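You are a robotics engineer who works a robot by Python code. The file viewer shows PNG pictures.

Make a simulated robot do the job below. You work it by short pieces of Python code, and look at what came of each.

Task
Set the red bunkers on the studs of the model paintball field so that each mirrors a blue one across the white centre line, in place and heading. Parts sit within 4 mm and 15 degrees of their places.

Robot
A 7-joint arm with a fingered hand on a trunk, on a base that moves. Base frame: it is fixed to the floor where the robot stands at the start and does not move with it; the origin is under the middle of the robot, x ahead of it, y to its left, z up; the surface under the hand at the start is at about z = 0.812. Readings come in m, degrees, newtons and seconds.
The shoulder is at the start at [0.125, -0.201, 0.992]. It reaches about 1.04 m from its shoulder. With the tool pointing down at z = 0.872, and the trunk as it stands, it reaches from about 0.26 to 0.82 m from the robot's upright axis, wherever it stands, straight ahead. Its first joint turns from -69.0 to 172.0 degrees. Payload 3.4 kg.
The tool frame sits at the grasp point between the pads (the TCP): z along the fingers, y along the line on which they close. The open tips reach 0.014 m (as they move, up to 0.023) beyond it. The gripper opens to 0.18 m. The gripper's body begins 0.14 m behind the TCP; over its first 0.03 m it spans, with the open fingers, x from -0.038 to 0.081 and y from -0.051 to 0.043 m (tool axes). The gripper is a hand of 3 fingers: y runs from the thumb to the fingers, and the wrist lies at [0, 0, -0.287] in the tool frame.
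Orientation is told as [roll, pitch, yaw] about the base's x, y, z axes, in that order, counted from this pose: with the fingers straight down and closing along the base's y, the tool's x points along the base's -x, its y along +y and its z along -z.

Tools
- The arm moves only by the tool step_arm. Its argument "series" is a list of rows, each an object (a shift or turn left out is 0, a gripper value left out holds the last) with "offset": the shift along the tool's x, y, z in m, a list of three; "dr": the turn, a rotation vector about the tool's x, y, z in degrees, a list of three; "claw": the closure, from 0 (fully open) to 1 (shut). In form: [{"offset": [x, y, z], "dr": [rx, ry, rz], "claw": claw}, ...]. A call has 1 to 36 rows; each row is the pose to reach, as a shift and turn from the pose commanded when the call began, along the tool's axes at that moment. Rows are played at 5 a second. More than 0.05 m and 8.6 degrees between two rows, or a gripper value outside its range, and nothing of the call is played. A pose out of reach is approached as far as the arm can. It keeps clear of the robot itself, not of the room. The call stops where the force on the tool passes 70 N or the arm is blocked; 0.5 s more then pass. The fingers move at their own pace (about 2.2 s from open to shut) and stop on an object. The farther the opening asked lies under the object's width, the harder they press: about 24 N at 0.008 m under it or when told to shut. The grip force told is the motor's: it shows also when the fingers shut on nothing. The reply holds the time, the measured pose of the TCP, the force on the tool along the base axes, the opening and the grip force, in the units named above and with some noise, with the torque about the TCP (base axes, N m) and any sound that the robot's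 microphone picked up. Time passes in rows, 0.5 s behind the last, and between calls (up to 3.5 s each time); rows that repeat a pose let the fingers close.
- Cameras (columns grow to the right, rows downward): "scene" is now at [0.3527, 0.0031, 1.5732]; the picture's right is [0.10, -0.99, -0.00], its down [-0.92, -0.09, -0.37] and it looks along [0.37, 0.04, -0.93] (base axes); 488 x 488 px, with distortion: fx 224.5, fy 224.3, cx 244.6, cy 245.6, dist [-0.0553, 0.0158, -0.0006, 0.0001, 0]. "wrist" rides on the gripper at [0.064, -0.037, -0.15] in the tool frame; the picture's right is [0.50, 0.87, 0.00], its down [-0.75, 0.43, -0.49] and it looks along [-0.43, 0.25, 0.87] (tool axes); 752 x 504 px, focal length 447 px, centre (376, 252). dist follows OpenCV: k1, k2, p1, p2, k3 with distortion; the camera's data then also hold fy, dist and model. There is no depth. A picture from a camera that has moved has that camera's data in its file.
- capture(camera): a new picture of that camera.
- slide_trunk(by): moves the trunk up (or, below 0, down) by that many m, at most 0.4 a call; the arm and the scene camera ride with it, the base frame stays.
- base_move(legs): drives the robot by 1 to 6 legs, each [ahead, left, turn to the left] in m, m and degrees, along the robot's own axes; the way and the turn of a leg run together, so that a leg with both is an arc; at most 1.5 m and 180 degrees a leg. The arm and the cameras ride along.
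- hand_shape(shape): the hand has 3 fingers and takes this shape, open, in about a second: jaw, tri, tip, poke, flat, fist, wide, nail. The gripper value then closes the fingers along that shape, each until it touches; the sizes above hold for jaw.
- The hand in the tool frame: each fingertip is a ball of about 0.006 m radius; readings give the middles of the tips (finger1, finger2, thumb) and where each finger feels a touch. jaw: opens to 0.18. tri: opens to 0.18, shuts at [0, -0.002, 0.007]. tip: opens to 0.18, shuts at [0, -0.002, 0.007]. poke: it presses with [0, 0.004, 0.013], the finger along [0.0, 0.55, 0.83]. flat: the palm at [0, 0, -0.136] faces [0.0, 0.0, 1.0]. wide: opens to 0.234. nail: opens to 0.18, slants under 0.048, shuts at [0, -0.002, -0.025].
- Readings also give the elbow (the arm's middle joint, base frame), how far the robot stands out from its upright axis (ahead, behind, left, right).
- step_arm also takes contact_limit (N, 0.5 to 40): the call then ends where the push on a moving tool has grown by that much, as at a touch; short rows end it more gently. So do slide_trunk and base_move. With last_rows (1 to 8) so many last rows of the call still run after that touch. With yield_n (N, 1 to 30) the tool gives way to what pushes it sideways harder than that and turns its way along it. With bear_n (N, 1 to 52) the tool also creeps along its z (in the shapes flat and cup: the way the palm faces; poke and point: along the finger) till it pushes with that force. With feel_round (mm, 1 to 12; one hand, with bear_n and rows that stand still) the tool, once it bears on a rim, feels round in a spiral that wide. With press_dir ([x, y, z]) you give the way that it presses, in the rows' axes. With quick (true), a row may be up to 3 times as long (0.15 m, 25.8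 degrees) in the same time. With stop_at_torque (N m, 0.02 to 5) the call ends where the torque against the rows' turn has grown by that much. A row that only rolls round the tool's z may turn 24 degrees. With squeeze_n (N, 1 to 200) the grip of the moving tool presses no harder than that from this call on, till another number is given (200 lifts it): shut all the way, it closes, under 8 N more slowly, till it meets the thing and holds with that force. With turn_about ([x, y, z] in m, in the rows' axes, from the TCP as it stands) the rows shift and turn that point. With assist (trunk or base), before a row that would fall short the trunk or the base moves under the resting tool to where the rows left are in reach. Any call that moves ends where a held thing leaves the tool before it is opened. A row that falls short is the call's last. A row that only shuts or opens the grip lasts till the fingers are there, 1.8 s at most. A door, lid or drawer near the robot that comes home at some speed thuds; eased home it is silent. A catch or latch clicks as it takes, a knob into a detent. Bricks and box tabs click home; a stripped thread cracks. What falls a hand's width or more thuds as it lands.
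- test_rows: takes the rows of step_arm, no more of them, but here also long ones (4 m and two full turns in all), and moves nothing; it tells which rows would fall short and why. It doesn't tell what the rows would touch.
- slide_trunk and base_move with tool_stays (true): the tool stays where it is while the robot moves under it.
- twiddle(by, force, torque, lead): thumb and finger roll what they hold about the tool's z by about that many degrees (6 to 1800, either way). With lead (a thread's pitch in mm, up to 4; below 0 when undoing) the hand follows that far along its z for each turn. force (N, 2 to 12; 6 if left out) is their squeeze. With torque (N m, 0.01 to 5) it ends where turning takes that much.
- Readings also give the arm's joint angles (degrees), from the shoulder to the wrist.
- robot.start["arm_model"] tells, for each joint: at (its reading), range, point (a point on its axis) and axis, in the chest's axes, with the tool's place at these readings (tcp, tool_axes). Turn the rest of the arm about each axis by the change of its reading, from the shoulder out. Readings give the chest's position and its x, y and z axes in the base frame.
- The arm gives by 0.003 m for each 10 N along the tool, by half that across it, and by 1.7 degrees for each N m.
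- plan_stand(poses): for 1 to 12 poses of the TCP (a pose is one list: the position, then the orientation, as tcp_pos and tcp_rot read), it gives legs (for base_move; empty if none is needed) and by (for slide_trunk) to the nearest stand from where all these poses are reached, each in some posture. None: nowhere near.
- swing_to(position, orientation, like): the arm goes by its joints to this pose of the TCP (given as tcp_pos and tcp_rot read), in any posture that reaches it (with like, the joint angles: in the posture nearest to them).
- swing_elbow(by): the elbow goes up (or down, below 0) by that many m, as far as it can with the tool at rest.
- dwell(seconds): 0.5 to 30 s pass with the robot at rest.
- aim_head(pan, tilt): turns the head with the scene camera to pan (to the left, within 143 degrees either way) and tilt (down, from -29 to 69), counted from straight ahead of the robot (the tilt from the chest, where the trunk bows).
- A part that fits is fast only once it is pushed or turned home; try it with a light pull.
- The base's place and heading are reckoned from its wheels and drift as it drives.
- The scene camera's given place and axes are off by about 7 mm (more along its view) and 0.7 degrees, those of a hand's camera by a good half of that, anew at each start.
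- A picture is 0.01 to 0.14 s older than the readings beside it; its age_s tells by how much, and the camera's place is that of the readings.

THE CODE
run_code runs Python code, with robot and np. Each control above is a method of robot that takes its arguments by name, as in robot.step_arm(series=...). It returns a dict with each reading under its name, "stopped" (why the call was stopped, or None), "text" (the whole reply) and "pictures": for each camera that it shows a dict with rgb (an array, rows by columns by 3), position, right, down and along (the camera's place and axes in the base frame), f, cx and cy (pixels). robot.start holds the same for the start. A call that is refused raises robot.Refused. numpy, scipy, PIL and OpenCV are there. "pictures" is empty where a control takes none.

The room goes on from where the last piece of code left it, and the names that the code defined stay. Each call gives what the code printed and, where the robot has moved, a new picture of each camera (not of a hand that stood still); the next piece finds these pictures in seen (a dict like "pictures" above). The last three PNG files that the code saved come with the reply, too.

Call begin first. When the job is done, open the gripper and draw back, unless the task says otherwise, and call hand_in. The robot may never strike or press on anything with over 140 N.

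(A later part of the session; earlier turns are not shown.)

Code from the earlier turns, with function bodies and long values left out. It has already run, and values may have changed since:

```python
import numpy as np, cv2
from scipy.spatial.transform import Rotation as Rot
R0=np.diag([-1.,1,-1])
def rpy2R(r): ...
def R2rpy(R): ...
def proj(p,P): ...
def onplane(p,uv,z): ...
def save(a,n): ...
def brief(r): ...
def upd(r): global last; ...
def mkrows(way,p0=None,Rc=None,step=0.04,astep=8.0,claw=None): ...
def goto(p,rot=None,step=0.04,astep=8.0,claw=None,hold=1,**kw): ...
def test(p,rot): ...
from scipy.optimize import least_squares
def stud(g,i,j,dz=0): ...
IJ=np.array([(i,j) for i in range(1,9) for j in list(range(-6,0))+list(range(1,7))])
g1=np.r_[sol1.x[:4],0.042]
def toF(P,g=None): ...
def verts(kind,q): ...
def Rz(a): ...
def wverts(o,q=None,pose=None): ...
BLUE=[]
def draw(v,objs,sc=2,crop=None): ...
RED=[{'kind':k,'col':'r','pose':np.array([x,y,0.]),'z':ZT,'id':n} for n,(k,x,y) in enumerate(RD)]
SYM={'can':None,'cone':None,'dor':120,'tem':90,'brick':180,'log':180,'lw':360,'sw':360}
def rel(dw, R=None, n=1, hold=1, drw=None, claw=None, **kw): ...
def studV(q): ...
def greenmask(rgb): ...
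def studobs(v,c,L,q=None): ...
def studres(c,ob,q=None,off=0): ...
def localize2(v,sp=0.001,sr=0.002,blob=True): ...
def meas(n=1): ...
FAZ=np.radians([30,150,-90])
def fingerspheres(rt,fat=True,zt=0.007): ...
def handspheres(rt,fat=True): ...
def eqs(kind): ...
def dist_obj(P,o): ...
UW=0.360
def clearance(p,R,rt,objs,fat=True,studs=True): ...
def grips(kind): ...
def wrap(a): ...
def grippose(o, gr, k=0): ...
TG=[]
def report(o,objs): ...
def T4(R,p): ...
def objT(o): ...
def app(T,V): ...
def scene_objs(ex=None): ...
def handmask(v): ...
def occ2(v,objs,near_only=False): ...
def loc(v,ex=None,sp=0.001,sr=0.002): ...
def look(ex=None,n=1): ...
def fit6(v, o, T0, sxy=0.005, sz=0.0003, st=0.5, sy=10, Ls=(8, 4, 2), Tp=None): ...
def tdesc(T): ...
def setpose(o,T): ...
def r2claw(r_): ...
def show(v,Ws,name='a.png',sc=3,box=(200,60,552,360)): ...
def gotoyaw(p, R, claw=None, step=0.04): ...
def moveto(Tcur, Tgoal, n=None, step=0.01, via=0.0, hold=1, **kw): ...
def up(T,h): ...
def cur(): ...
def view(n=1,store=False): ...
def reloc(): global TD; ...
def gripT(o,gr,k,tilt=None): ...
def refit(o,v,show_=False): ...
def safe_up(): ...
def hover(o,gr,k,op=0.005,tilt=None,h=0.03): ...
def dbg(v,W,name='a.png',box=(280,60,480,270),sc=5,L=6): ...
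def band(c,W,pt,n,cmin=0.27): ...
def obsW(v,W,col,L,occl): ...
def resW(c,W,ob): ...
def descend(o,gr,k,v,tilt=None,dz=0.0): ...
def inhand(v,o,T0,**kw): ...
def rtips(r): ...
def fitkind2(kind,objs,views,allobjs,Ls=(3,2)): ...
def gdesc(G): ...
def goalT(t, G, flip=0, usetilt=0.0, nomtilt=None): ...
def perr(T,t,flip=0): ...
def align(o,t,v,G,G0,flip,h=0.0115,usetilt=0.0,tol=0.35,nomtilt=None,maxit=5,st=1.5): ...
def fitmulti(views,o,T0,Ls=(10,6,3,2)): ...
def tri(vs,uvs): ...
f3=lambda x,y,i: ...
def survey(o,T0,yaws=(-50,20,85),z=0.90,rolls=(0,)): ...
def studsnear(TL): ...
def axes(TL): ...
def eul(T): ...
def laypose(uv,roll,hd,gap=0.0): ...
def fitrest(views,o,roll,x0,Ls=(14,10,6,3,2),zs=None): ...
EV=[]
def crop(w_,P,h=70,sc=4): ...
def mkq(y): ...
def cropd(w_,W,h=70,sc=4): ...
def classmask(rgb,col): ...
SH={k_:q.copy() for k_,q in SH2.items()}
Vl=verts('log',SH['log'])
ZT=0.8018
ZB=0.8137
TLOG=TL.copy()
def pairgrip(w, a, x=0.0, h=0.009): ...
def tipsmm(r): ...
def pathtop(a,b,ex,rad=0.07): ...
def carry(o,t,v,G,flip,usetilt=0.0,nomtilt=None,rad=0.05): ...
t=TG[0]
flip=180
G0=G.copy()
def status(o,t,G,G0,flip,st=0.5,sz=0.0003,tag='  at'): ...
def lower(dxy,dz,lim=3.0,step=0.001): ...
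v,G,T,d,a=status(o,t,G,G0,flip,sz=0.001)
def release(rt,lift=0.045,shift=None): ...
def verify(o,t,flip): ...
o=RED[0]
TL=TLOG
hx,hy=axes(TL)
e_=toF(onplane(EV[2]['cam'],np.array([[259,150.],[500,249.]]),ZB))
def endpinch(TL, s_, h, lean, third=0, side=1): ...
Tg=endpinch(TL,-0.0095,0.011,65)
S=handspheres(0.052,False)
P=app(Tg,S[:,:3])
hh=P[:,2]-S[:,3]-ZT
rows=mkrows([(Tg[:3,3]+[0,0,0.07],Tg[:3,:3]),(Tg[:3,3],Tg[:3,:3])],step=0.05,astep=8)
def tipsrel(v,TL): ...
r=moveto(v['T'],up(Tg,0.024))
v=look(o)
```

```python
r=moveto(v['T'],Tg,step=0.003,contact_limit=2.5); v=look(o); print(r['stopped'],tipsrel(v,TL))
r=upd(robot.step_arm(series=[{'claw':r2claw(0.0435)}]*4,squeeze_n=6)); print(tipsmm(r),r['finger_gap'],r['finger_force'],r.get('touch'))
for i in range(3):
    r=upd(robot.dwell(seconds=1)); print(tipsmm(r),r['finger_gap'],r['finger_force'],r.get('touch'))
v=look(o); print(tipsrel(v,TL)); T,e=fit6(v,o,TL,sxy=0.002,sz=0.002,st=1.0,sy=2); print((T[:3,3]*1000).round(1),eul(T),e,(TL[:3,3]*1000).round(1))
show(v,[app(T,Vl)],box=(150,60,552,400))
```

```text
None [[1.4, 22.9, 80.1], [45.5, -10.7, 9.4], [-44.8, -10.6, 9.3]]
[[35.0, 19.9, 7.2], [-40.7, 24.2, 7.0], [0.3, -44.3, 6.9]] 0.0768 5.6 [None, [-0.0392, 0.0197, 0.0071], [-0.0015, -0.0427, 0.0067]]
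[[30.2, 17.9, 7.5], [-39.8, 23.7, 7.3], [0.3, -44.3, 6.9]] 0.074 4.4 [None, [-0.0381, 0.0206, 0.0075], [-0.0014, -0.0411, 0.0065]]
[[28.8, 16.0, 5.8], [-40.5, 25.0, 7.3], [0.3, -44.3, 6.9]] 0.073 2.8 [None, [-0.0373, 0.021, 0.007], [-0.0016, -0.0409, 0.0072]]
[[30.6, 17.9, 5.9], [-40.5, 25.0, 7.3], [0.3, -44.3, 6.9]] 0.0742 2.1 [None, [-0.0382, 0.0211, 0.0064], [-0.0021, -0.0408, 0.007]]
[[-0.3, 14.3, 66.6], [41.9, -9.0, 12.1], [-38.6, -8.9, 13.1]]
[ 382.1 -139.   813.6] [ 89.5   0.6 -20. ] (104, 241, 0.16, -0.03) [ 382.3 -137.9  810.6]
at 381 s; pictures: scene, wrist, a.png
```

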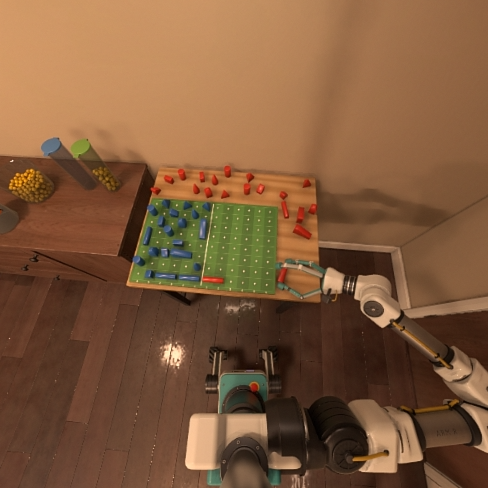

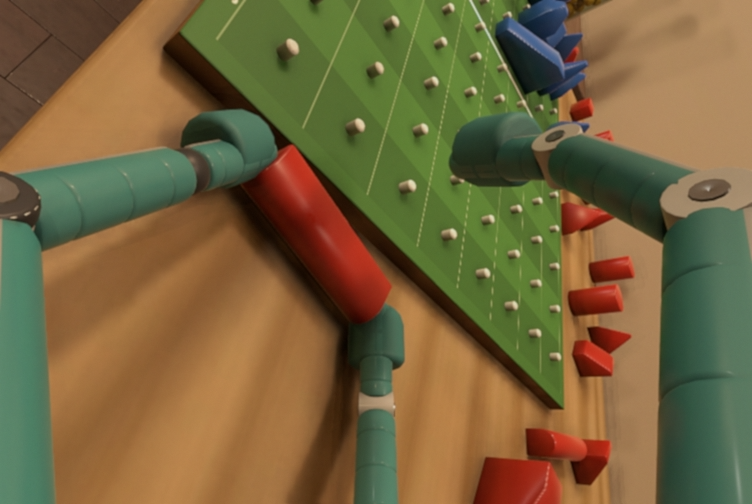

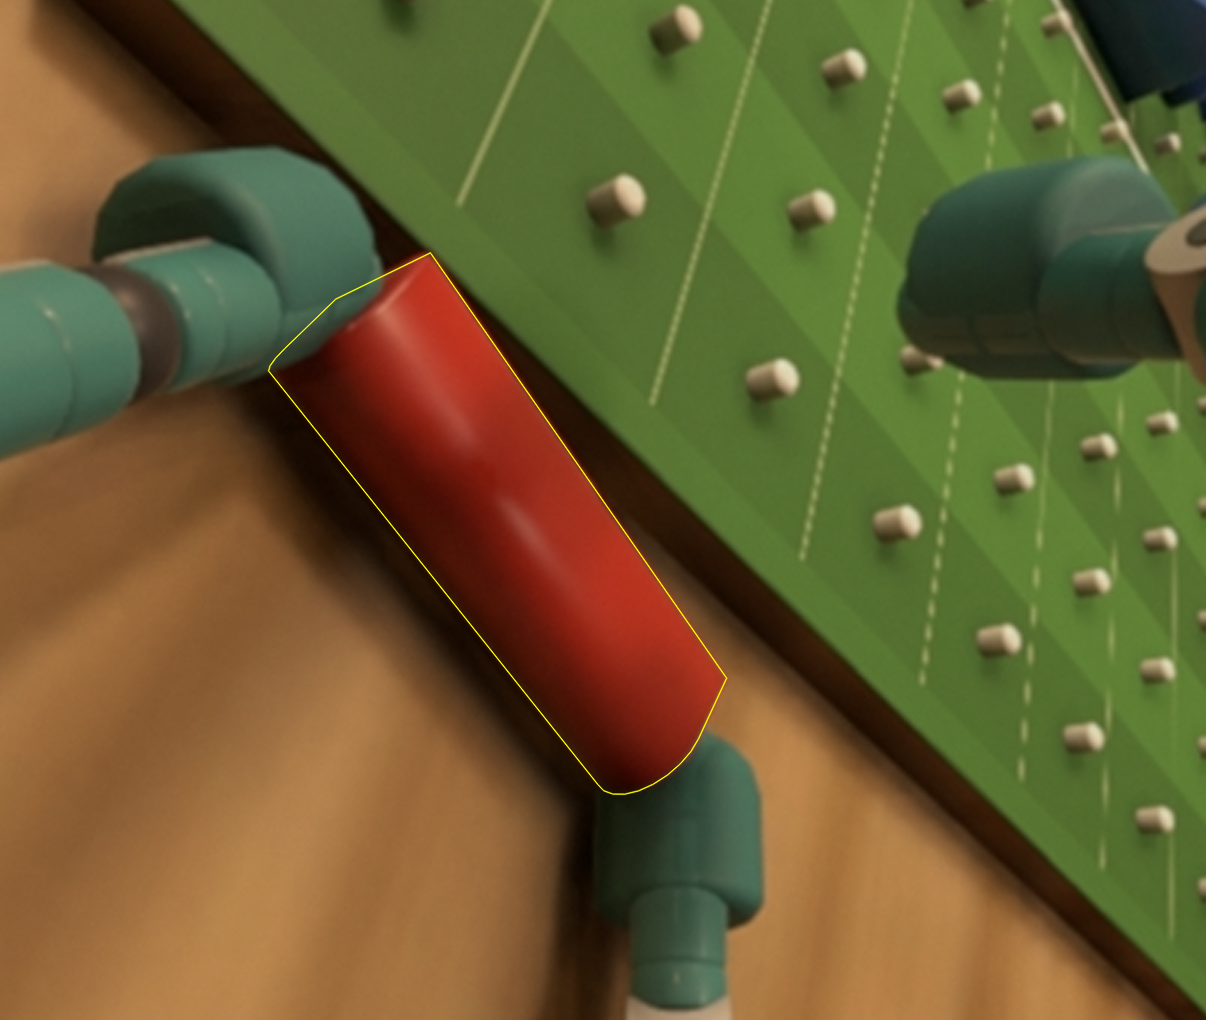

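```python
P=app(v['T'],v['tips']); c=(P[1]+P[2])/2; T0=v['T']
def rolled(a,sh):
    Q=Rot.from_rotvec(-hx*np.radians(a)).as_matrix(); return T4(Q@T0[:3,:3],c+Q@(T0[:3,3]-c)+sh)
sh=-hy*0.04-hx*0.0+np.array([0,0,ZT+0.0175-c[2]])
seq=[rolled(0,np.array([0,0,0.002]))]+[rolled(0,sh*f+np.array([0,0,0.002])*(1-f)) for f in np.linspace(0.2,1,5)]+[rolled(a,sh) for a in np.linspace(4,68,17)]
print(R2rpy(seq[-1][:3,:3]),seq[-1][:3,3])
rows=[]
for n_,Tq in enumerate(seq):
    D=np.linalg.inv(T0)@Tq; rows.append({'offset':D[:3,3].tolist(),'dr':np.degrees(Rot.from_matrix(D[:3,:3]).as_rotvec()).tolist(),'claw':r2claw(0.040-0.007*n_/len(seq))})
print(robot.test_rows(series=rows)['text'].split('\n')[0])
G=np.linalg.inv(T0)@T
r=upd(robot.step_arm(series=rows+[rows[-1]])); brief(r); print(tipsmm(r),r.get('touch'))
v=look(o); print(tipsrel(v,TL),v['r']['finger_force']); T,e=fit6(v,o,v['T']@G,sxy=0.002,sz=0.001,st=2.0,sy=2); print((T[:3,3]*1000).round(1),eul(T),e,app(T,Vl)[:,2].min()-ZT)
show(v,[app(T,Vl)],box=(150,60,552,400))
```

```text
[ -1.43399049  -2.62925331 -80.94174978] [ 0.37296213 -0.1625381   0.82522702]
every row is in reach
t 386.4 pos [0.3718, -0.1635, 0.8244] rot [-1.1, -2.9, -81.0] F [0.2, -0.4, -0.1] gap 0.0733 ff 5.9 stop None
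[[28.2, 16.4, 4.9], [-41.3, 24.0, 6.6], [0.3, -44.3, 6.9]] [None, [-0.0392, 0.02, 0.0072], [-0.0021, -0.0417, 0.0073]]
[[0.4, 5.5, 14.0], [41.4, -51.1, 15.6], [-38.5, -48.8, 14.6]] 5.7
[ 365.8 -183.5  807.7] [ 15.8   0.3 -21.5] (211, 238, 0.23, 0.07) 0.003345987173635545
at 387 s; pictures: scene, wrist, a.png
```

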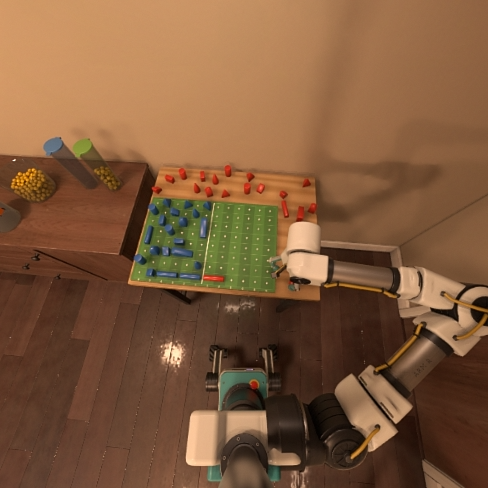

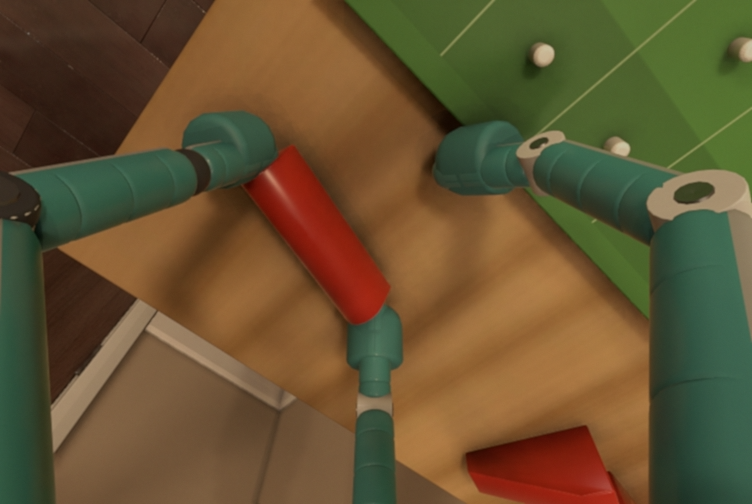

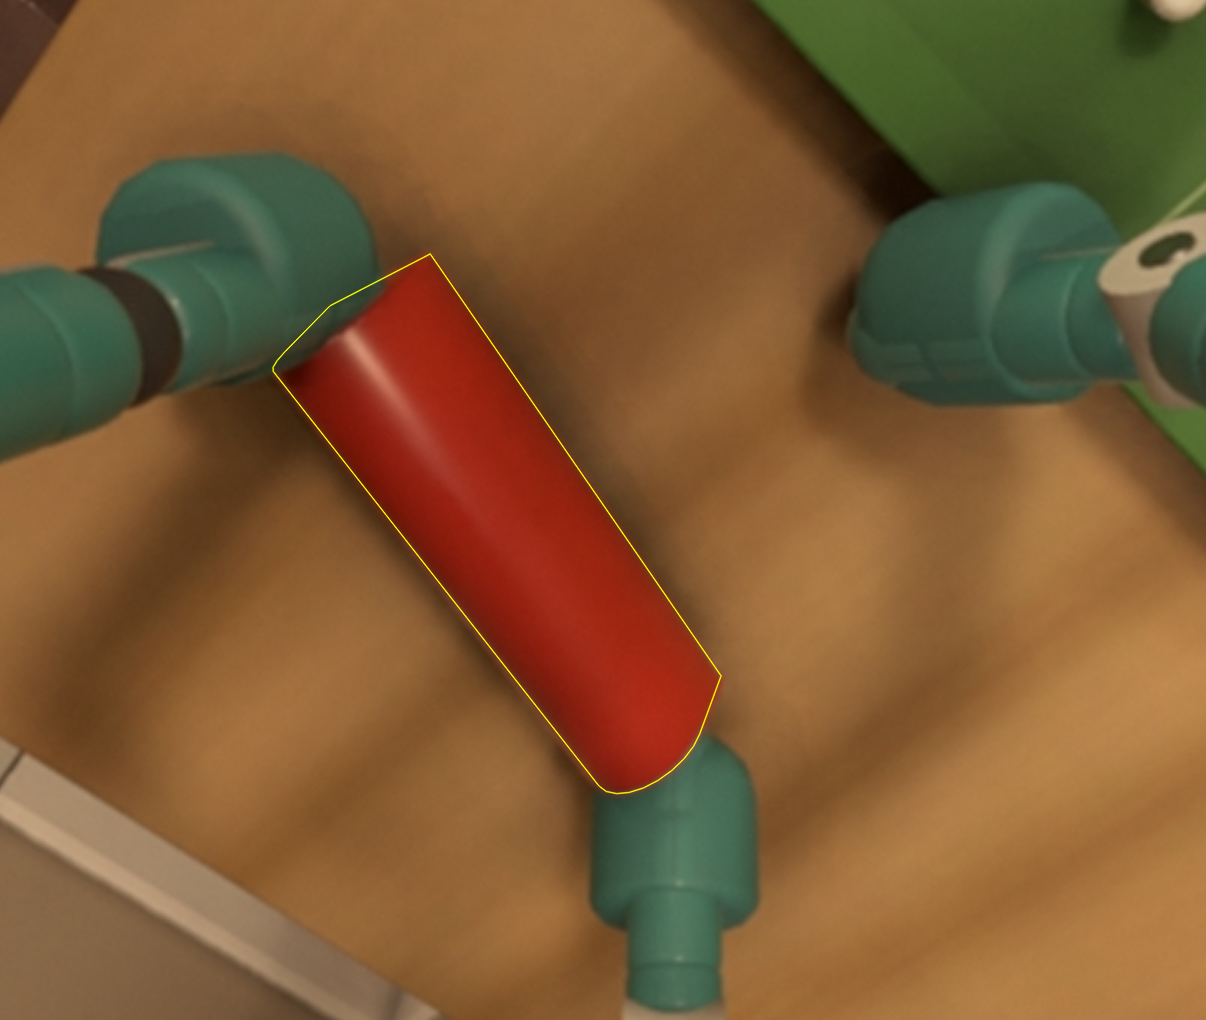

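```python
r=rel(-hy*0.02,n=3); r=lower([0,0],0.004,lim=1.5)
r=upd(robot.step_arm(series=[{'claw':r2claw(0.052)}]*4)); print(tipsmm(r),r.get('touch'))
r=rel([0,0,0.05],n=6)
v=look(o); out=[]
for roll,ds in ((0,0),(90,-0.012)):
    Tq,e=fitrest([v],o,roll,[T[0,3]+hy[0]*(ds-0.02),T[1,3]+hy[1]*(ds-0.02),np.radians(-21.5)]); print(roll,e,(Tq[:3,3]*1000).round(1),eul(Tq)); out.append((e[0],Tq))
Tq=max(out,key=lambda a:a[0])[1]; show(v,[app(Tq,Vl)],box=(150,20,552,360))
```

```text
lower: None [0.0, -0.1, 1.2] []
[[44.7, 26.5, 8.1], [-45.4, 25.9, 7.2], [-0.6, -52.2, 7.3]] None
0 (171, 0.13) [ 357.2 -206.1  801.8] [  0.   0. -21.]
90 (14, 0.85) [ 359.2 -202.2  810.5] [ 90.    0.  -17.2]
at 393 s; pictures: scene, wrist, a.png
```

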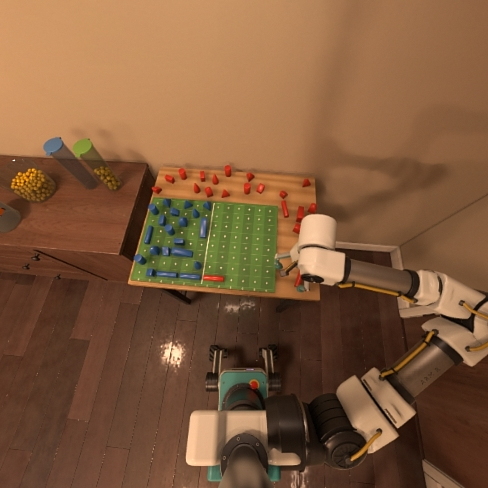

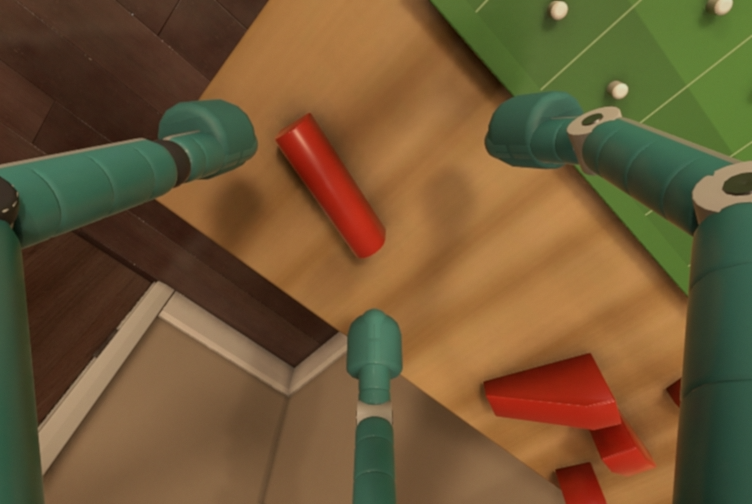

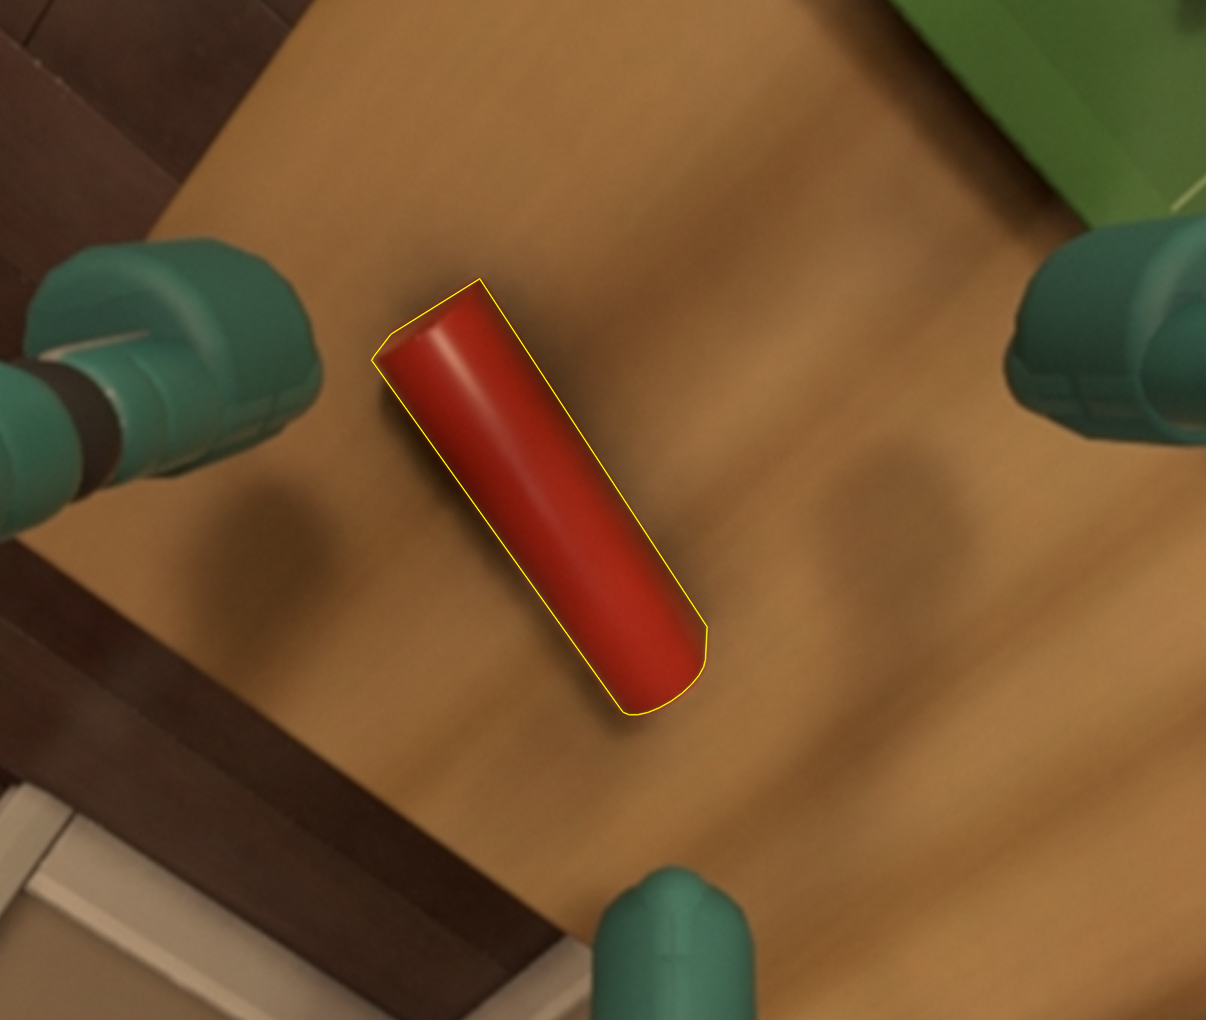

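```python
setpose(o,Tq); o['held']=False
def pick(o,gr,k=0,op=0.004,sq=8,tilt=None,wait=3.0,h=0.03,st=0.5):
    v=hover(o,gr,k,op=op,tilt=tilt,h=h); v,r=descend(o,gr,k,v,tilt); assert not r['stopped'],r['text']
    refit(o,v); Tg=gripT(o,gr,k,tilt)
    if np.abs(v['T'][:3,3]-Tg[:3,3]).max()>0.001: r=moveto(v['T'],Tg,via=0.001)
    r=upd(robot.step_arm(series=[{'claw':1.0}]*6,squeeze_n=sq)); r=upd(robot.dwell(seconds=1.5)); print('  shut',tipsmm(r),r['finger_force'],[a is not None for a in r.get('touch',[])])
    v=look(o); T,G0,e=inhand(v,o,objT(o),sz=0.0002,st=st); print('  grip',gdesc(G0),e); im0=cropd(v,app(T,verts(o['kind'],SH[o['kind']])),80,4)
    r=rel([0,0,0.004],n=2); o['held']=True; G=G0; Gs=[]
    for i in range(2):
        upd(robot.dwell(seconds=wait if i else 1.0)); v=look(o); T,G,e=inhand(v,o,v['T']@G,sz=0.0002,st=st,sxy=0.002,Tp=v['T']@G0); Gs.append(G); print('  hold',gdesc(G),e,tipsmm(v['r']),v['r']['finger_force'])
    drift=np.linalg.norm(Gs[1][:3,3]-Gs[0][:3,3])
    save(np.hstack([im0,cropd(v,app(T,verts(o['kind'],SH[o['kind']])),80,4)]),'a.png')
    ok=drift<0.0006 and v['r']['finger_force']>0.6*sq and e is not None
    print('  drift',round(drift*1000,2),'OK' if ok else 'NOT STEADY')
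    return v,G,ok
def place(o,t,v,G,flip,rt,nomtilt=None,usetilt=0.0,rad=0.05,docarry=True,seat=True):
    G0=G.copy()
    if docarry: v,G=carry(o,t,v,G,flip,usetilt,nomtilt,rad)
    for attempt in range(3):
        v,G,T=align(o,t,v,G,G0,flip,h=0.0125,st=0.5,tol=0.9,maxit=3,nomtilt=nomtilt,usetilt=usetilt); d,a=perr(T,t,flip)
        r=lower(-d[:2]/1000*0.7,d[2]/1000-0.009,lim=2); v,G,T,d,a=status(o,t,G,G0,flip)
        if np.hypot(d[0],d[1])>0.9:
            r=rel(np.r_[-d[:2]/1000*0.8,0]); v,G,T,d,a=status(o,t,G,G0,flip)
        r=lower(-d[:2]/1000*0.5,d[2]/1000-0.003,lim=2); v,G,T,d,a=status(o,t,G,G0,flip,sz=0.001)
        if r['stopped'] and d[2]>4.0 or np.linalg.norm(G[:3,3]-G0[:3,3])>0.0015:
            print('  caught on the stud top'); save(cropd(v,app(T,verts(o['kind'],SH[o['kind']])),80,4),'b.png'); rel([0,0,0.005],n=3); return False,v,G
        break
    r=lower([0,0],d[2]/1000+0.002,lim=2.5); v,G,T,d,a=status(o,t,G,G0,flip,sz=0.001); im0=cropd(v,app(T,verts(o['kind'],SH[o['kind']])),80,4)
    if d[2]>1.5: print('  not home'); save(im0,'b.png'); return False,v,G
    o['seat']=d.copy()
    release(rt); v=verify(o,t,flip); save(np.hstack([im0,cropd(v,wverts(o),80,4)]),'b.png'); return True,v,G
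def verify(o,t,flip):
    o['held']=False; o['z']=ZB; o['pose']=t['pose']+[0,0,np.radians(flip)]; v=look(o)
    T,e=fit6(v,o,objT(o),sxy=0.003,sz=0.0001,st=0.1,sy=8,Ls=(6,4,2)); d,a=perr(T,t,flip); print('  placed',t['ij'],d.round(2),round(a,1),e)
    setpose(o,T); o['tg']=t['ij']; t['done']=True; return v
def flips(o,t,G):
    sy=SYM[o['kind']] or 30
    return [(f,int(round(R2rpy(goalT(t,G,f)[:3,:3])[2]))) for f in range(0,360,sy)]
def bestflip(o,t,G,yaw): return min(flips(o,t,G),key=lambda a:abs(wrap(a[1]-yaw)))[0]
o=RED[0]; gr=pairgrip(0.0087,-90); gr=(gr[0],gr[1]*0.85,gr[2]-0.0015,gr[3]); print(grippose(o,gr))
v,G,ok=pick(o,gr)
if ok: t=TG[1]; ok,v,G=place(o,t,v,G,bestflip(o,t,G,85),0.025)
```

```text
(array([ 0.36025763, -0.1980253 ,  0.8178    ]), np.float64(-20.96468361266713))
  part 0 moved [-0.02 -0.01] -0.1 (145, 158, 0.21, -0.01) studs 26 lm 3 dp [-1.2 -0.8  1.2]
  part 0 moved [-0.01  0.47] -0.4 (122, 213, 0.08, -0.07) studs 8 lm 1 dp [-0.8 -0.7 -0.5]
  off [-0.6 -0.5 28.2] [0.1 0.1 0.1] tips r [26.9 26.7 27.1]
  down: stop None off [0.3 0.7 1.7] None
  part 0 moved [0.33 0.19] 0.1 (132, 241, 0.19, -0.19) studs 4 lm 0 dp [-1.7 -1.1  0.1]
  shut [[8.9, 4.9, 4.9], [-6.4, 4.9, 5.0], [-0.4, -21.3, 6.6]] 7.9 [True, True, True]
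  grip [ -0.4  -8.  -16.9] tilt 1.5 hd 1.9 (107, 243, 0.35, -0.39)
  hold [ -0.7  -8.3 -16.3] tilt 2.5 hd 2.3 (108, 244, 0.36, -0.23) [[8.9, 4.9, 4.9], [-6.4, 4.9, 5.0], [-0.4, -21.3, 6.6]] 7.7
  hold [ -0.8  -8.2 -16.3] tilt 2.5 hd 2.3 (105, 244, 0.39, -0.23) [[8.9, 4.9, 4.9], [-6.4, 4.9, 5.0], [-0.4, -21.3, 6.6]] 8.1
  drift 0.09 OK
  carry height 32
  carried [ -1.8  -8.4 -15.6] tilt 3.0 hd 3.0 (137, 247, 0.07, -0.04) [[8.6, 4.8, 4.9], [-6.4, 4.9, 5.0], [-0.4, -21.3, 6.6]] 7.8
  align [-0.51 -1.13 12.72] -0.2 | [ -1.9  -8.5 -15.8] tilt 2.7 hd 2.7 (128, 247, 0.17, -0.05) studs 5 8.0
  align [ 0.26  0.65 11.64] -0.2 | [ -1.9  -8.5 -15.8] tilt 2.8 hd 2.7 (130, 246, 0.15, -0.04) studs 8 7.8
  lower: None [-0.7, -0.3, -0.6] []
  at [ 0.21 -0.07  8.53] -0.3 | [ -1.9  -8.5 -15.9] tilt 2.7 hd 2.6 (127, 247, 0.15, -0.06) F [0.12, -0.06, -0.13] 8.0
  lower: None [0.2, 0.3, 0.1] []
  at [ 0.26 -0.02  5.28] -0.3 | [ -1.9  -8.6 -14.1] tilt 2.6 hd 2.5 (134, 248, 0.03, 0.05) F [0.2, -0.58, -0.3] 8.1
  caught on the stud top
at 426 s; pictures: scene, wrist, a.png, b.png
```

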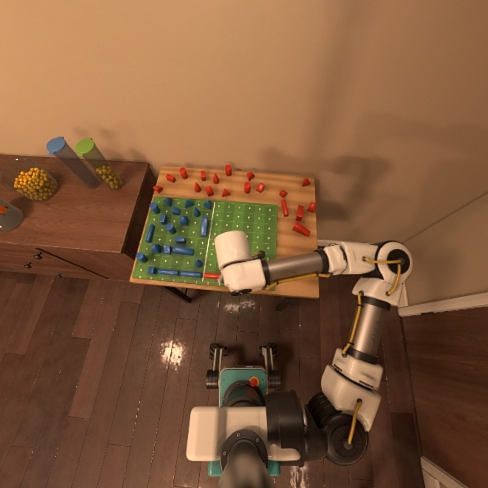

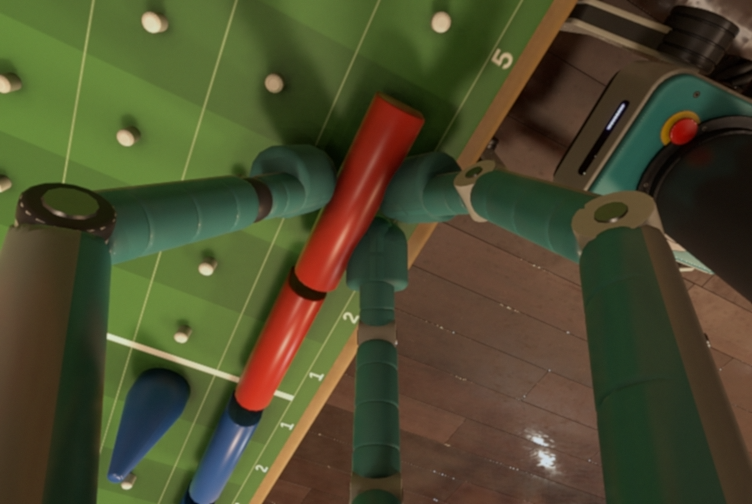

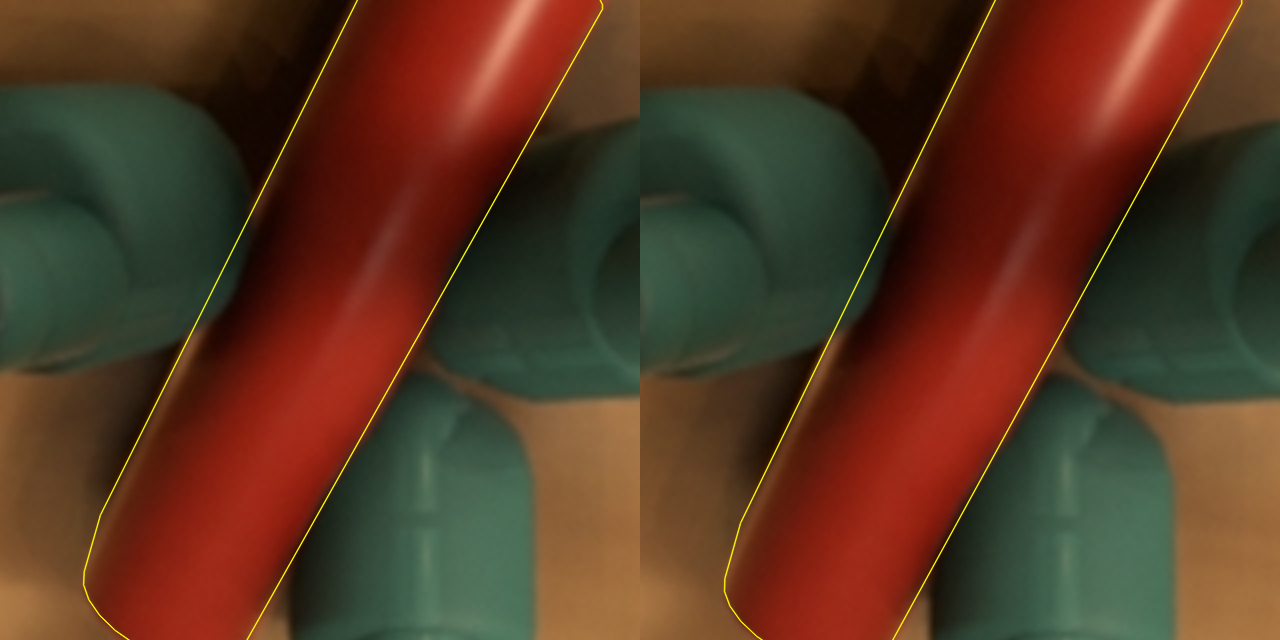

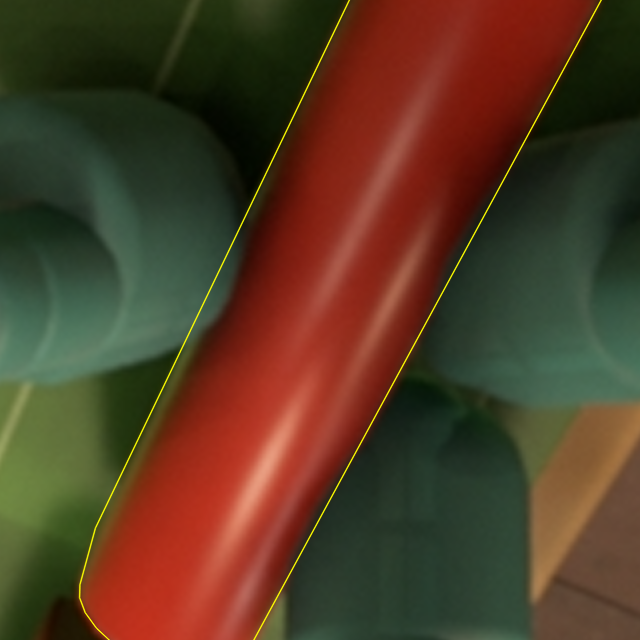

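```python
def fit6(v,o,T0,sxy=0.005,sz=0.0003,st=0.5,sy=10,Ls=(8,4,2),Tp=None):
    V=verts(o['kind'],SH[o['kind']]); T=T0.copy(); Tp=T0 if Tp is None else Tp; occl=occ2(v,[b for b in scene_objs(o) if b['col']=='r'],True)
    if SYM[o['kind']] is None: sy=0.01
    sg=np.array([sxy,sxy,sz,*np.radians([st,st,sy]),0.0004]); cz=np.array([0,0,0.012])
    def mk(x):
        R=Rot.from_rotvec(x[3:6]).as_matrix()@Tp[:3,:3]; return T4(R,Tp[:3,3]+x[:3]+(Tp[:3,:3]-R)@cz)
    x=np.zeros(7); x[3:6]=Rot.from_matrix(T[:3,:3]@Tp[:3,:3].T).as_rotvec(); x[:3]=T[:3,3]-mk(x)[:3,3]
    for L in Ls:
        ob=obsW(v,app(mk(x),V),'r',L,occl)
        if ob is None: return T0,None
        def rr(x):
            a,b,fr,E,n,_,w=ob; W=app(mk(x),V); r=((proj(v['cam'],W[a]*(1-fr)+W[b]*fr)-E)*n).sum(1)+x[6]*1000
            return r-np.clip(r,0,w)*0.95
        def f(x):
            r=rr(x); r=np.sign(r)*np.sqrt(2*0.25*(np.sqrt(1+r*r/0.25)-1))
            return np.r_[r/(1.5 if L<=3 else 0.7),x/sg]
        so=least_squares(f,x,x_scale=0.001); x=so.x
    r=rr(x)
    return mk(x),(len(r),ob[5],round(float(np.median(np.abs(r))),2),round(float(x[6]*1000),2))
def cropd(w_,W,h=70,sc=4):
    uv=proj(w_['cam'],W); u=((uv.min(0)+uv.max(0))/2).round().astype(int)
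    if np.ptp(uv,axis=0).max()>1.8*h: h=h*4//3+8; sc=3
    im=draw(w_,[W],sc); im=cv2.copyMakeBorder(im,h*sc,h*sc,h*sc,h*sc,cv2.BORDER_CONSTANT); return cv2.resize(im[u[1]*sc:(u[1]+2*h)*sc,u[0]*sc:(u[0]+2*h)*sc],(560,560),interpolation=cv2.INTER_AREA)
def place(o,t,v,G,flip,rt,nomtilt=None,usetilt=0.0,rad=0.05,docarry=True,G0=None):
    G0=G.copy() if G0 is None else G0
    if docarry: v,G=carry(o,t,v,G,flip,usetilt,nomtilt,rad)
    v,G,T=align(o,t,v,G,G0,flip,h=0.0125,st=0.5,tol=0.9,maxit=3,nomtilt=nomtilt,usetilt=usetilt); d,a=perr(T,t,flip)
    r=lower(-d[:2]/1000*0.7,d[2]/1000-0.009,lim=2); v,G,T,d,a=status(o,t,G,G0,flip)
    for i in range(2):
        if np.hypot(d[0],d[1])>0.9: r=rel(np.r_[-d[:2]/1000*0.8,0]); v,G,T,d,a=status(o,t,G,G0,flip)
    G1=G.copy(); tp1=np.array(v['tips'])
    r=lower(-d[:2]/1000*0.5,d[2]/1000-0.003,lim=2); v,G,T,d,a=status(o,t,G,G0,flip)
    if r['stopped'] and d[2]>4.0 or np.linalg.norm(G[:3,3]-G1[:3,3])>0.0012:
        print('  may be caught on the stud top',tipsmm(v['r'])); save(cropd(v,app(T,verts(o['kind'],SH[o['kind']])),80,4),'b.png'); return False,v,G
    r=lower([0,0],d[2]/1000+0.0025,lim=2.5); v,G,T,d,a=status(o,t,G,G0,flip); im0=cropd(v,app(T,verts(o['kind'],SH[o['kind']])),80,4)
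    if d[2]>1.5: print('  not home'); save(im0,'b.png'); return False,v,G
    o['seat']=d.copy()
    release(rt); v=verify(o,t,flip); save(np.hstack([im0,cropd(v,wverts(o),80,4)]),'b.png'); return True,v,G
G0=T4(R0,[0,0,0])@T4(Rz(np.radians(2.5)),[-0.0017,-0.0085,-0.0163]); flip=bestflip(o,t,G,85)
v,G,T,d,a=status(o,t,G0,G0,flip)
ok,v,G=place(o,t,v,G,flip,0.025,docarry=False,G0=G0)
```

```text
at [0.74 0.1  7.24] 0.2 | [ -1.9  -8.3 -16.3] tilt 0.1 hd 3.1 (135, 244, 0.03, 0.32) F [-0.02, -0.27, -0.32] 7.9
  align [ 1.000e-02 -4.200e-01  1.209e+01] 0.3 | [ -2.   -8.3 -16.3] tilt 0.1 hd 3.2 (133, 245, 0.04, 0.29) studs 5 8.4
  lower: None [0.5, -0.6, -1.0] []
  at [-0.4   0.03  9.15] 0.2 | [ -2.   -8.3 -16.3] tilt 0.1 hd 3.1 (135, 244, 0.04, 0.32) F [-0.15, -0.11, -0.29] 7.9
  lower: None [0.5, -0.3, 0.3] []
  at [-0.22  0.13  4.41] 0.0 | [ -2.   -8.4 -16.3] tilt 0.1 hd 2.9 (138, 244, 0.05, 0.35) F [0.26, -0.25, 0.7] 7.9
  lower: None [-1.7, 0.6, 1.5] []
  at [-0.18  0.09 -0.85] -0.0 | [ -1.4  -8.3 -16.2] tilt 0.2 hd 2.8 (134, 244, 0.14, 0.53) F [-0.51, 0.42, 3.05] 7.8
  open [[20.7, 11.9, 7.7], [-21.1, 13.2, 7.4], [0.5, -25.2, 7.0]] None
  placed (1, -3.5) [ 0.34 -0.64  0.  ] -0.2 (179, 204, 0.04, 0.53)
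at 438 s; pictures: scene, wrist, b.png
```

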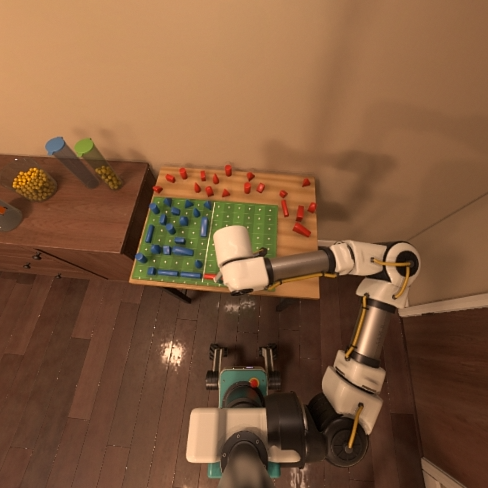

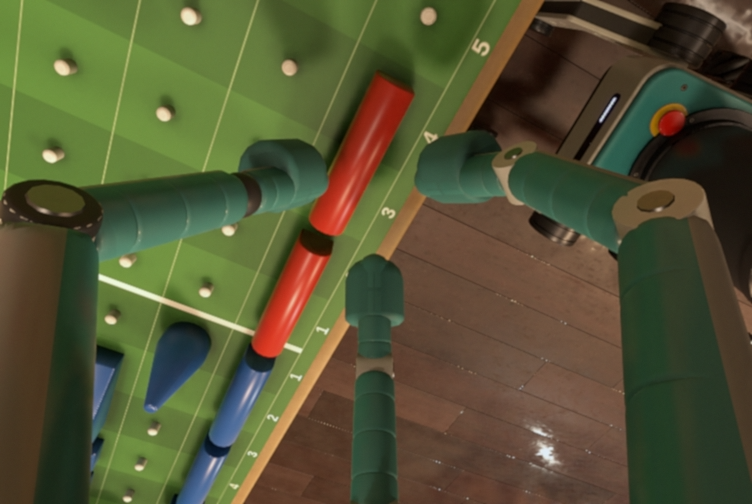

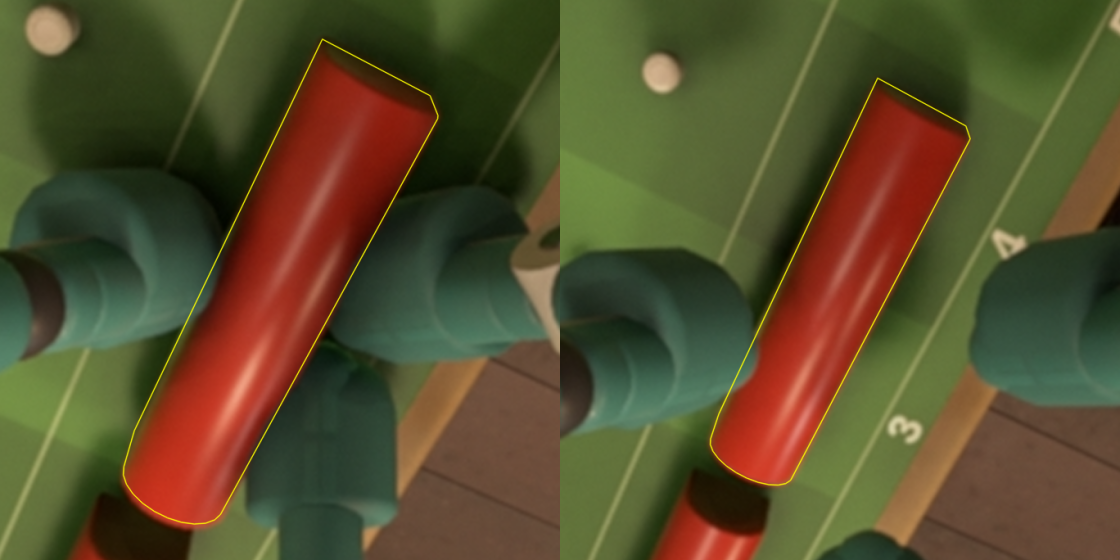

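```python
def clearance(p,R,rt,objs,fat=False,rmin=None):
    best=(0.05,None); wall=1
    for r_ in ([rt] if rmin is None else np.linspace(rmin,rt,4)):
        S=handspheres(r_,fat)
        if r_<rt: S=np.r_[S[:2*(len(S)-6)//3]]      # only the pair sweeps
        P=S[:,:3]@R.T+p; low=P[:,2]<ZB+0.09
        for o in objs:
            if np.linalg.norm(o['pose'][:2]-p[:2])>0.14 or not low.any(): continue
            d=(dist_obj(P[low],o)-S[low,3]).min()
            if d<best[0]: best=(d,o['col']+o['kind']+str(o.get('tg',o.get('id',o.get('ij')))))
        F=toF(P); dd=np.maximum(np.c_[np.abs(F[:,0])-0.178,np.abs(F[:,1])-0.2615,F[:,2]-ZB],0); d=(np.linalg.norm(dd,axis=1)-S[:,3]).min()
        if d<best[0] and p[2]<ZB+0.02 and (abs(toF(p)[0])>0.178 or abs(toF(p)[1])>0.2615): best=(d,'board')
        St=stud(g1,IJ[:,0],IJ[:,1]); lo=P[:,2]<ZB+0.03
        if lo.any():
            dd=np.stack([np.maximum(np.linalg.norm(P[lo,None,:2]-St[None,:,:2],axis=-1)-0.0027,0),np.maximum(P[lo,2:3]-ZB-0.0075+0*St[None,:,0],0)],-1)
            far=np.linalg.norm(St[:,:2]-p[:2],axis=1)>0.0; d=(np.linalg.norm(dd,axis=-1)-S[lo,3:4])
            own=np.array([any(dist_obj(q_[None]-[0,0,0.002],ob)[0]<0 for ob in OWN) for q_ in St]) if OWN else np.zeros(len(St),bool)
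            d=d[:,~own].min()
            if d<best[0]: best=(d,'stud')
        wall=min(wall,(UW-F[:,0]-S[:,3]).min())
    return round(best[0]*1000,1),best[1],round(wall*1000)
OWN=[]
def pg(w,a,c=(0,0),h=0.009,yf=0.0):
    # thumb at azimuth a of the part, across half-width w; the pair's face lies yf beyond the tool axis
    e=np.array([np.cos(np.radians(a)),np.sin(np.radians(a))]); return (a,np.array(c)-e*(w-yf),2*w-yf+0.0055,h)
def grips(kind):
    q=SH[kind]/1000
    if kind=='can': return [(a,np.zeros(2),q[0]+0.0058,0.028) for a in range(0,120,10)]
    if kind=='cone': return [(a,np.zeros(2),q[0]+0.0058,0.009) for a in range(0,120,10)]
    if kind=='dor': return [(180,np.zeros(2),q[1]+0.0058,0.009)]
    if kind=='tem': return [pg(q[0],a,h=0.021) for a in (0,90,180,270)]
    if kind=='brick': return [pg(q[1],a,h=0.018) for a in (90,-90)]
    if kind=='sw': return [pg(q[1],a,(0.002,0),h=0.011) for a in (90,-90)]
    if kind=='log': return [pg(q[1],a,h=0.009) for a in (90,-90)]
    if kind=='lw': return [pg(q[1],a,(0.009,0),h=0.022) for a in (90,-90)]
def report(o,objs,op,n=2):
    global OWN
    out=[]; OWN=[o] if o['col']=='t' else []
    for gr in grips(o['kind']):
        p,y=grippose(o,gr); pair=o['kind'] not in('can','cone','dor')
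        out.append((gr[0],int(y))+clearance(p,rpy2R([0,0,y]),gr[2]+op,[b for b in objs if b is not o],rmin=0.008 if pair else None))
    OWN=[]
    return sorted(out,key=lambda a:-a[2])[:n] if len(out)>4 else out
TGD={t['ij']:t for t in TG}
ORDER=[(4.5,-6),(3,-4),(1,-5),(4,-3),(8,-1),(8,-3),(8,-5),(7,-4),(7,-2),(2,-1),(6,-5),(3,-2.5),(5.5,-1),(6,-3),(3,-5),(2,-6),(5,-4),(7,-6)]
placed=[RED[0],RED[1]]
for ij in ORDER:
    t=TGD[ij]; print(t['kind'],ij,[tuple(float(x) if isinstance(x,np.floating) else x for x in a) for a in report(t,placed+BLUE,0.002)]); placed.append(t)
for o in RED[2:]: print(o['id'],o['kind'],[tuple(float(x) if isinstance(x,np.floating) else x for x in a) for a in report(o,RED+BLUE,0.004)])
```

```text
log (4.5, -6) [(90, 175, 22.1, 'stud', 264), (-90, -4, 11.3, 'stud', 293)]
sw (3, -4) [(90, 175, 10.6, 'stud', 325), (-90, -4, 10.8, 'stud', 352)]
sw (1, -5) [(90, -94, 7.8, 'rlog(1, -3.5)', 435), (-90, 85, 8.2, 'rlog(1, -3.5)', 440)]
brick (4, -3) [(90, 85, -1.1, 'tsw(3, -4)', 314), (-90, -94, 18.7, 'stud', 312)]
dor (8, -1) [(180, 175, -2.2, 'bdor(8, 1)', 117)]
dor (8, -3) [(180, -4, 12.0, 'stud', 149)]
dor (8, -5) [(180, 175, 12.2, 'stud', 117)]
sw (7, -4) [(90, 85, 10.8, 'stud', 188), (-90, -94, -5.7, 'tdor(8, -5)', 183)]
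cone (7, -2) [(50, 135, 10.7, 'stud', 150), (70, 155, 10.7, 'stud', 150)]
cone (2, -1) [(10, 95, 7.9, 'bcone(2, 1)', 386), (20, 105, 7.1, 'rlog(1, -1.5)', 377)]
brick (6, -5) [(90, 175, 7.7, 'tlog(4.5, -6)', 201), (-90, -4, -1.1, 'tsw(7, -4)', 230)]
lw (3, -2.5) [(90, 85, 4.7, 'tbrick(4, -3)', 356), (-90, -94, 0.3, 'tbrick(4, -3)', 352)]
lw (5.5, -1) [(90, 175, -0.3, 'blw(5.5, 1)', 213), (-90, -4, -2.0, 'blw(5.5, 1)', 241)]
tem (6, -3) [(0, 85, 13.3, 'stud', 230), (90, 175, -0.6, 'tsw(7, -4)', 201), (180, -94, -4.4, 'tcone(7, -2)', 224), (270, -4, -4.4, 'tcone(7, -2)', 227)]
tem (3, -5) [(0, 85, 10.2, 'tsw(3, -4)', 356), (90, 175, -0.3, 'tlog(4.5, -6)', 327), (180, -94, 0.3, 'tlog(4.5, -6)', 350), (270, -4, 1.4, 'tsw(3, -4)', 353)]
can (2, -6) [(100, -174, 20.8, 'stud', 376), (110, -164, 20.6, 'stud', 386)]
can (5, -4) [(100, -174, 18.6, 'tbrick(6, -5)', 250), (110, -164, 18.6, 'tbrick(4, -3)', 260)]
can (7, -6) [(70, 155, 20.8, 'stud', 150), (80, 165, 20.8, 'stud', 153)]
2 log [(90, 7, 0.8, 'board', 135), (-90, -172, 3.5, 'board', 105)]
3 lw [(90, -117, 0.2, 'rlw4', 214), (-90, 62, 8.4, 'rlw4', 225)]
4 lw [(90, -14, 14.9, 'rlog2', 143), (-90, 165, -4.6, 'rtem5', 119)]
5 tem [(0, -115, 20.8, 'rlw4', 109), (90, -25, -9.0, 'rlw4', 101), (180, 64, -9.0, 'rlw4', 121), (270, 154, 7.8, 'rlw4', 84)]
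6 tem [(0, -67, -9.2, 'rcone17', 62), (90, 22, -6.2, 'rcone17', 89), (180, 112, 2.1, 'board', 60), (270, -157, 1.4, 'rcone16', 57)]
7 sw [(90, -49, 11.8, 'rlog2', 39), (-90, 130, -11.4, 'rlog2', 28)]
8 sw [(90, 145, 19.2, 'rcan13', 3), (-90, -34, -11.4, 'rcan13', 19)]
9 sw [(90, -29, 20.1, 'board', 62), (-90, 150, -7.0, 'board', 44)]
10 dor [(180, 45, 50.0, None, -3)]
11 dor [(180, 74, 19.3, 'rsw8', -26)]
12 dor [(180, 167, 11.9, 'board', 40)]
13 can [(50, -58, 26.2, 'rdor11', 47), (40, -68, 24.6, 'rsw8', 53)]
14 can [(10, -83, 41.7, 'rcone16', -28), (20, -73, 38.1, 'rcone16', -29)]
15 can [(100, 22, 28.0, 'rbrick19', 4), (110, 32, 26.8, 'rbrick19', 4)]
16 cone [(60, -24, 21.1, 'rtem6', 3), (50, -34, 16.1, 'rbrick18', 2)]
17 cone [(110, 31, 18.2, 'board', 69), (0, -78, 17.3, 'rbrick18', 69)]
18 brick [(90, 6, 13.2, 'rcone17', 4), (-90, -173, 12.9, 'rcone16', -26)]
19 brick [(90, -115, -5.0, 'rcan15', 18), (-90, 64, 23.7, 'rcan15', 23)]
at 438 s; pictures: none, as the robot has not moved
```

```python
def chk(o,gr,k,op,objs=None,tilt=None):
    global OWN
    T=gripT(o,gr,k,tilt); OWN=[o] if o['col']=='t' else []
    c=clearance(T[:3,3],T[:3,:3],gr[2]+op,scene_objs(o) if objs is None else objs,rmin=None if o['kind'] in('can','cone','dor') or k else 0.008); OWN=[]
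    return R2rpy(T[:3,:3]).round().tolist(),c,test(T[:3,3],T[:3,:3]).split('\n')[0][:70]
o=RED[2]; t=TGD[(4.5,-6)]; gr=pg(0.0087,90,h=0.009,yf=0.003); print(gr,chk(o,gr,0,0.004))
v,G,ok=pick(o,gr)
if ok: ok,v,G=place(o,t,v,G,bestflip(o,t,G,-4),0.0245)
```

```text
(90, array([-3.49024338e-19, -5.70000000e-03]), 0.0199, 0.009) ([0.0, 0.0, 7.0], (np.float64(3.2), 'board', 135), 'every row is in reach')
  part 2 moved [ 0.05 -0.04] -0.4 (109, 159, 0.09, 0.2) studs 10 lm 11 dp [-0.  -1.7  1. ]
  part 2 moved [-0.23  0.06] -0.1 (117, 210, 0.13, 0.14) studs 5 lm 6 dp [-1.4 -0.8  0.1]
  off [-0.5  0.4 30.6] [-0.   0.3  0.1] tips r [22.6 23.8 24.6]
  down: stop None off [ 0.5 -0.5 -0.2] None
  part 2 moved [-0.15  0.11] 0.2 (87, 243, 0.07, 0.6) studs 2 lm 4 dp [-1.8 -0.8  0.6]
  shut [[5.9, 7.2, 4.8], [-4.8, 7.5, 4.5], [0.2, -18.6, 6.6]] 8.1 [True, True, True]
  grip [  0.2  -6.2 -15.8] tilt 0.0 hd 179.6 (113, 243, 0.11, 0.44)
  hold [  0.1  -6.3 -15.7] tilt 0.2 hd 179.6 (97, 243, 0.14, 0.36) [[5.9, 7.2, 4.8], [-4.8, 7.5, 4.5], [0.2, -18.6, 6.6]] 8.2
  hold [  0.   -6.3 -15.7] tilt 0.1 hd 179.3 (98, 243, 0.14, 0.28) [[4.9, 6.8, 5.0], [-4.8, 7.5, 4.5], [0.2, -18.6, 6.6]] 7.7
  drift 0.06 OK
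  carry height 20
  carried [ -0.6  -6.3 -15.4] tilt 0.3 hd 179.3 (165, 245, 0.1, 0.67) [[4.9, 6.8, 5.0], [-4.8, 7.5, 4.5], [0.2, -18.6, 6.6]] 8.3
  align [ 1.07  0.34 12.39] 0.3 | [ -0.6  -6.3 -15.4] tilt 0.4 hd 179.3 (160, 245, 0.09, 0.72) studs 19 8.3
  align [-0.09 -0.21 12.62] -0.2 | [ -0.6  -6.3 -15.4] tilt 0.4 hd 179.3 (163, 245, 0.09, 0.73) studs 19 7.7
  lower: None [0.9, -0.7, -0.6] []
  at [-1.16  0.03  9.35] -0.2 | [ -0.6  -6.3 -15.5] tilt 0.3 hd 179.3 (148, 244, 0.08, 0.59) F [-0.01, -0.18, -0.24] 7.8
  at [-0.13  0.15  8.94] -0.2 | [ -0.6  -6.3 -15.5] tilt 0.3 hd 179.3 (153, 244, 0.09, 0.59) F [0.08, 0.03, -0.03] 8.1
  lower: None [-1.7, -0.2, 0.5] []
  at [ 0.67 -0.22  3.61] -0.5 | [ -0.7  -6.3 -15.5] tilt 0.3 hd 179.0 (153, 244, 0.1, 0.59) F [-0.19, -0.18, 0.04] 7.4
  lower: stopped in row 7: the force on the tool changed by as much as was asked; the commanded pose now lies on the row's line, as far along as the tool got [0.9, -0.2, 1.4] []
  at [ 0.58  0.02 -0.81] -0.1 | [ -0.6  -6.1 -15.6] tilt 0.3 hd 179.3 (146, 244, 0.1, 0.57) F [0.32, -0.33, 1.48] 7.9
  open [[20.5, 11.4, 6.6], [-21.1, 12.1, 7.3], [-0.4, -24.2, 7.9]] None
  placed (4.5, -6) [ 0.38 -0.55  0.01] 0.3 (178, 200, 0.06, 0.66)
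at 475 s; pictures: scene, wrist, a.png, b.png
```

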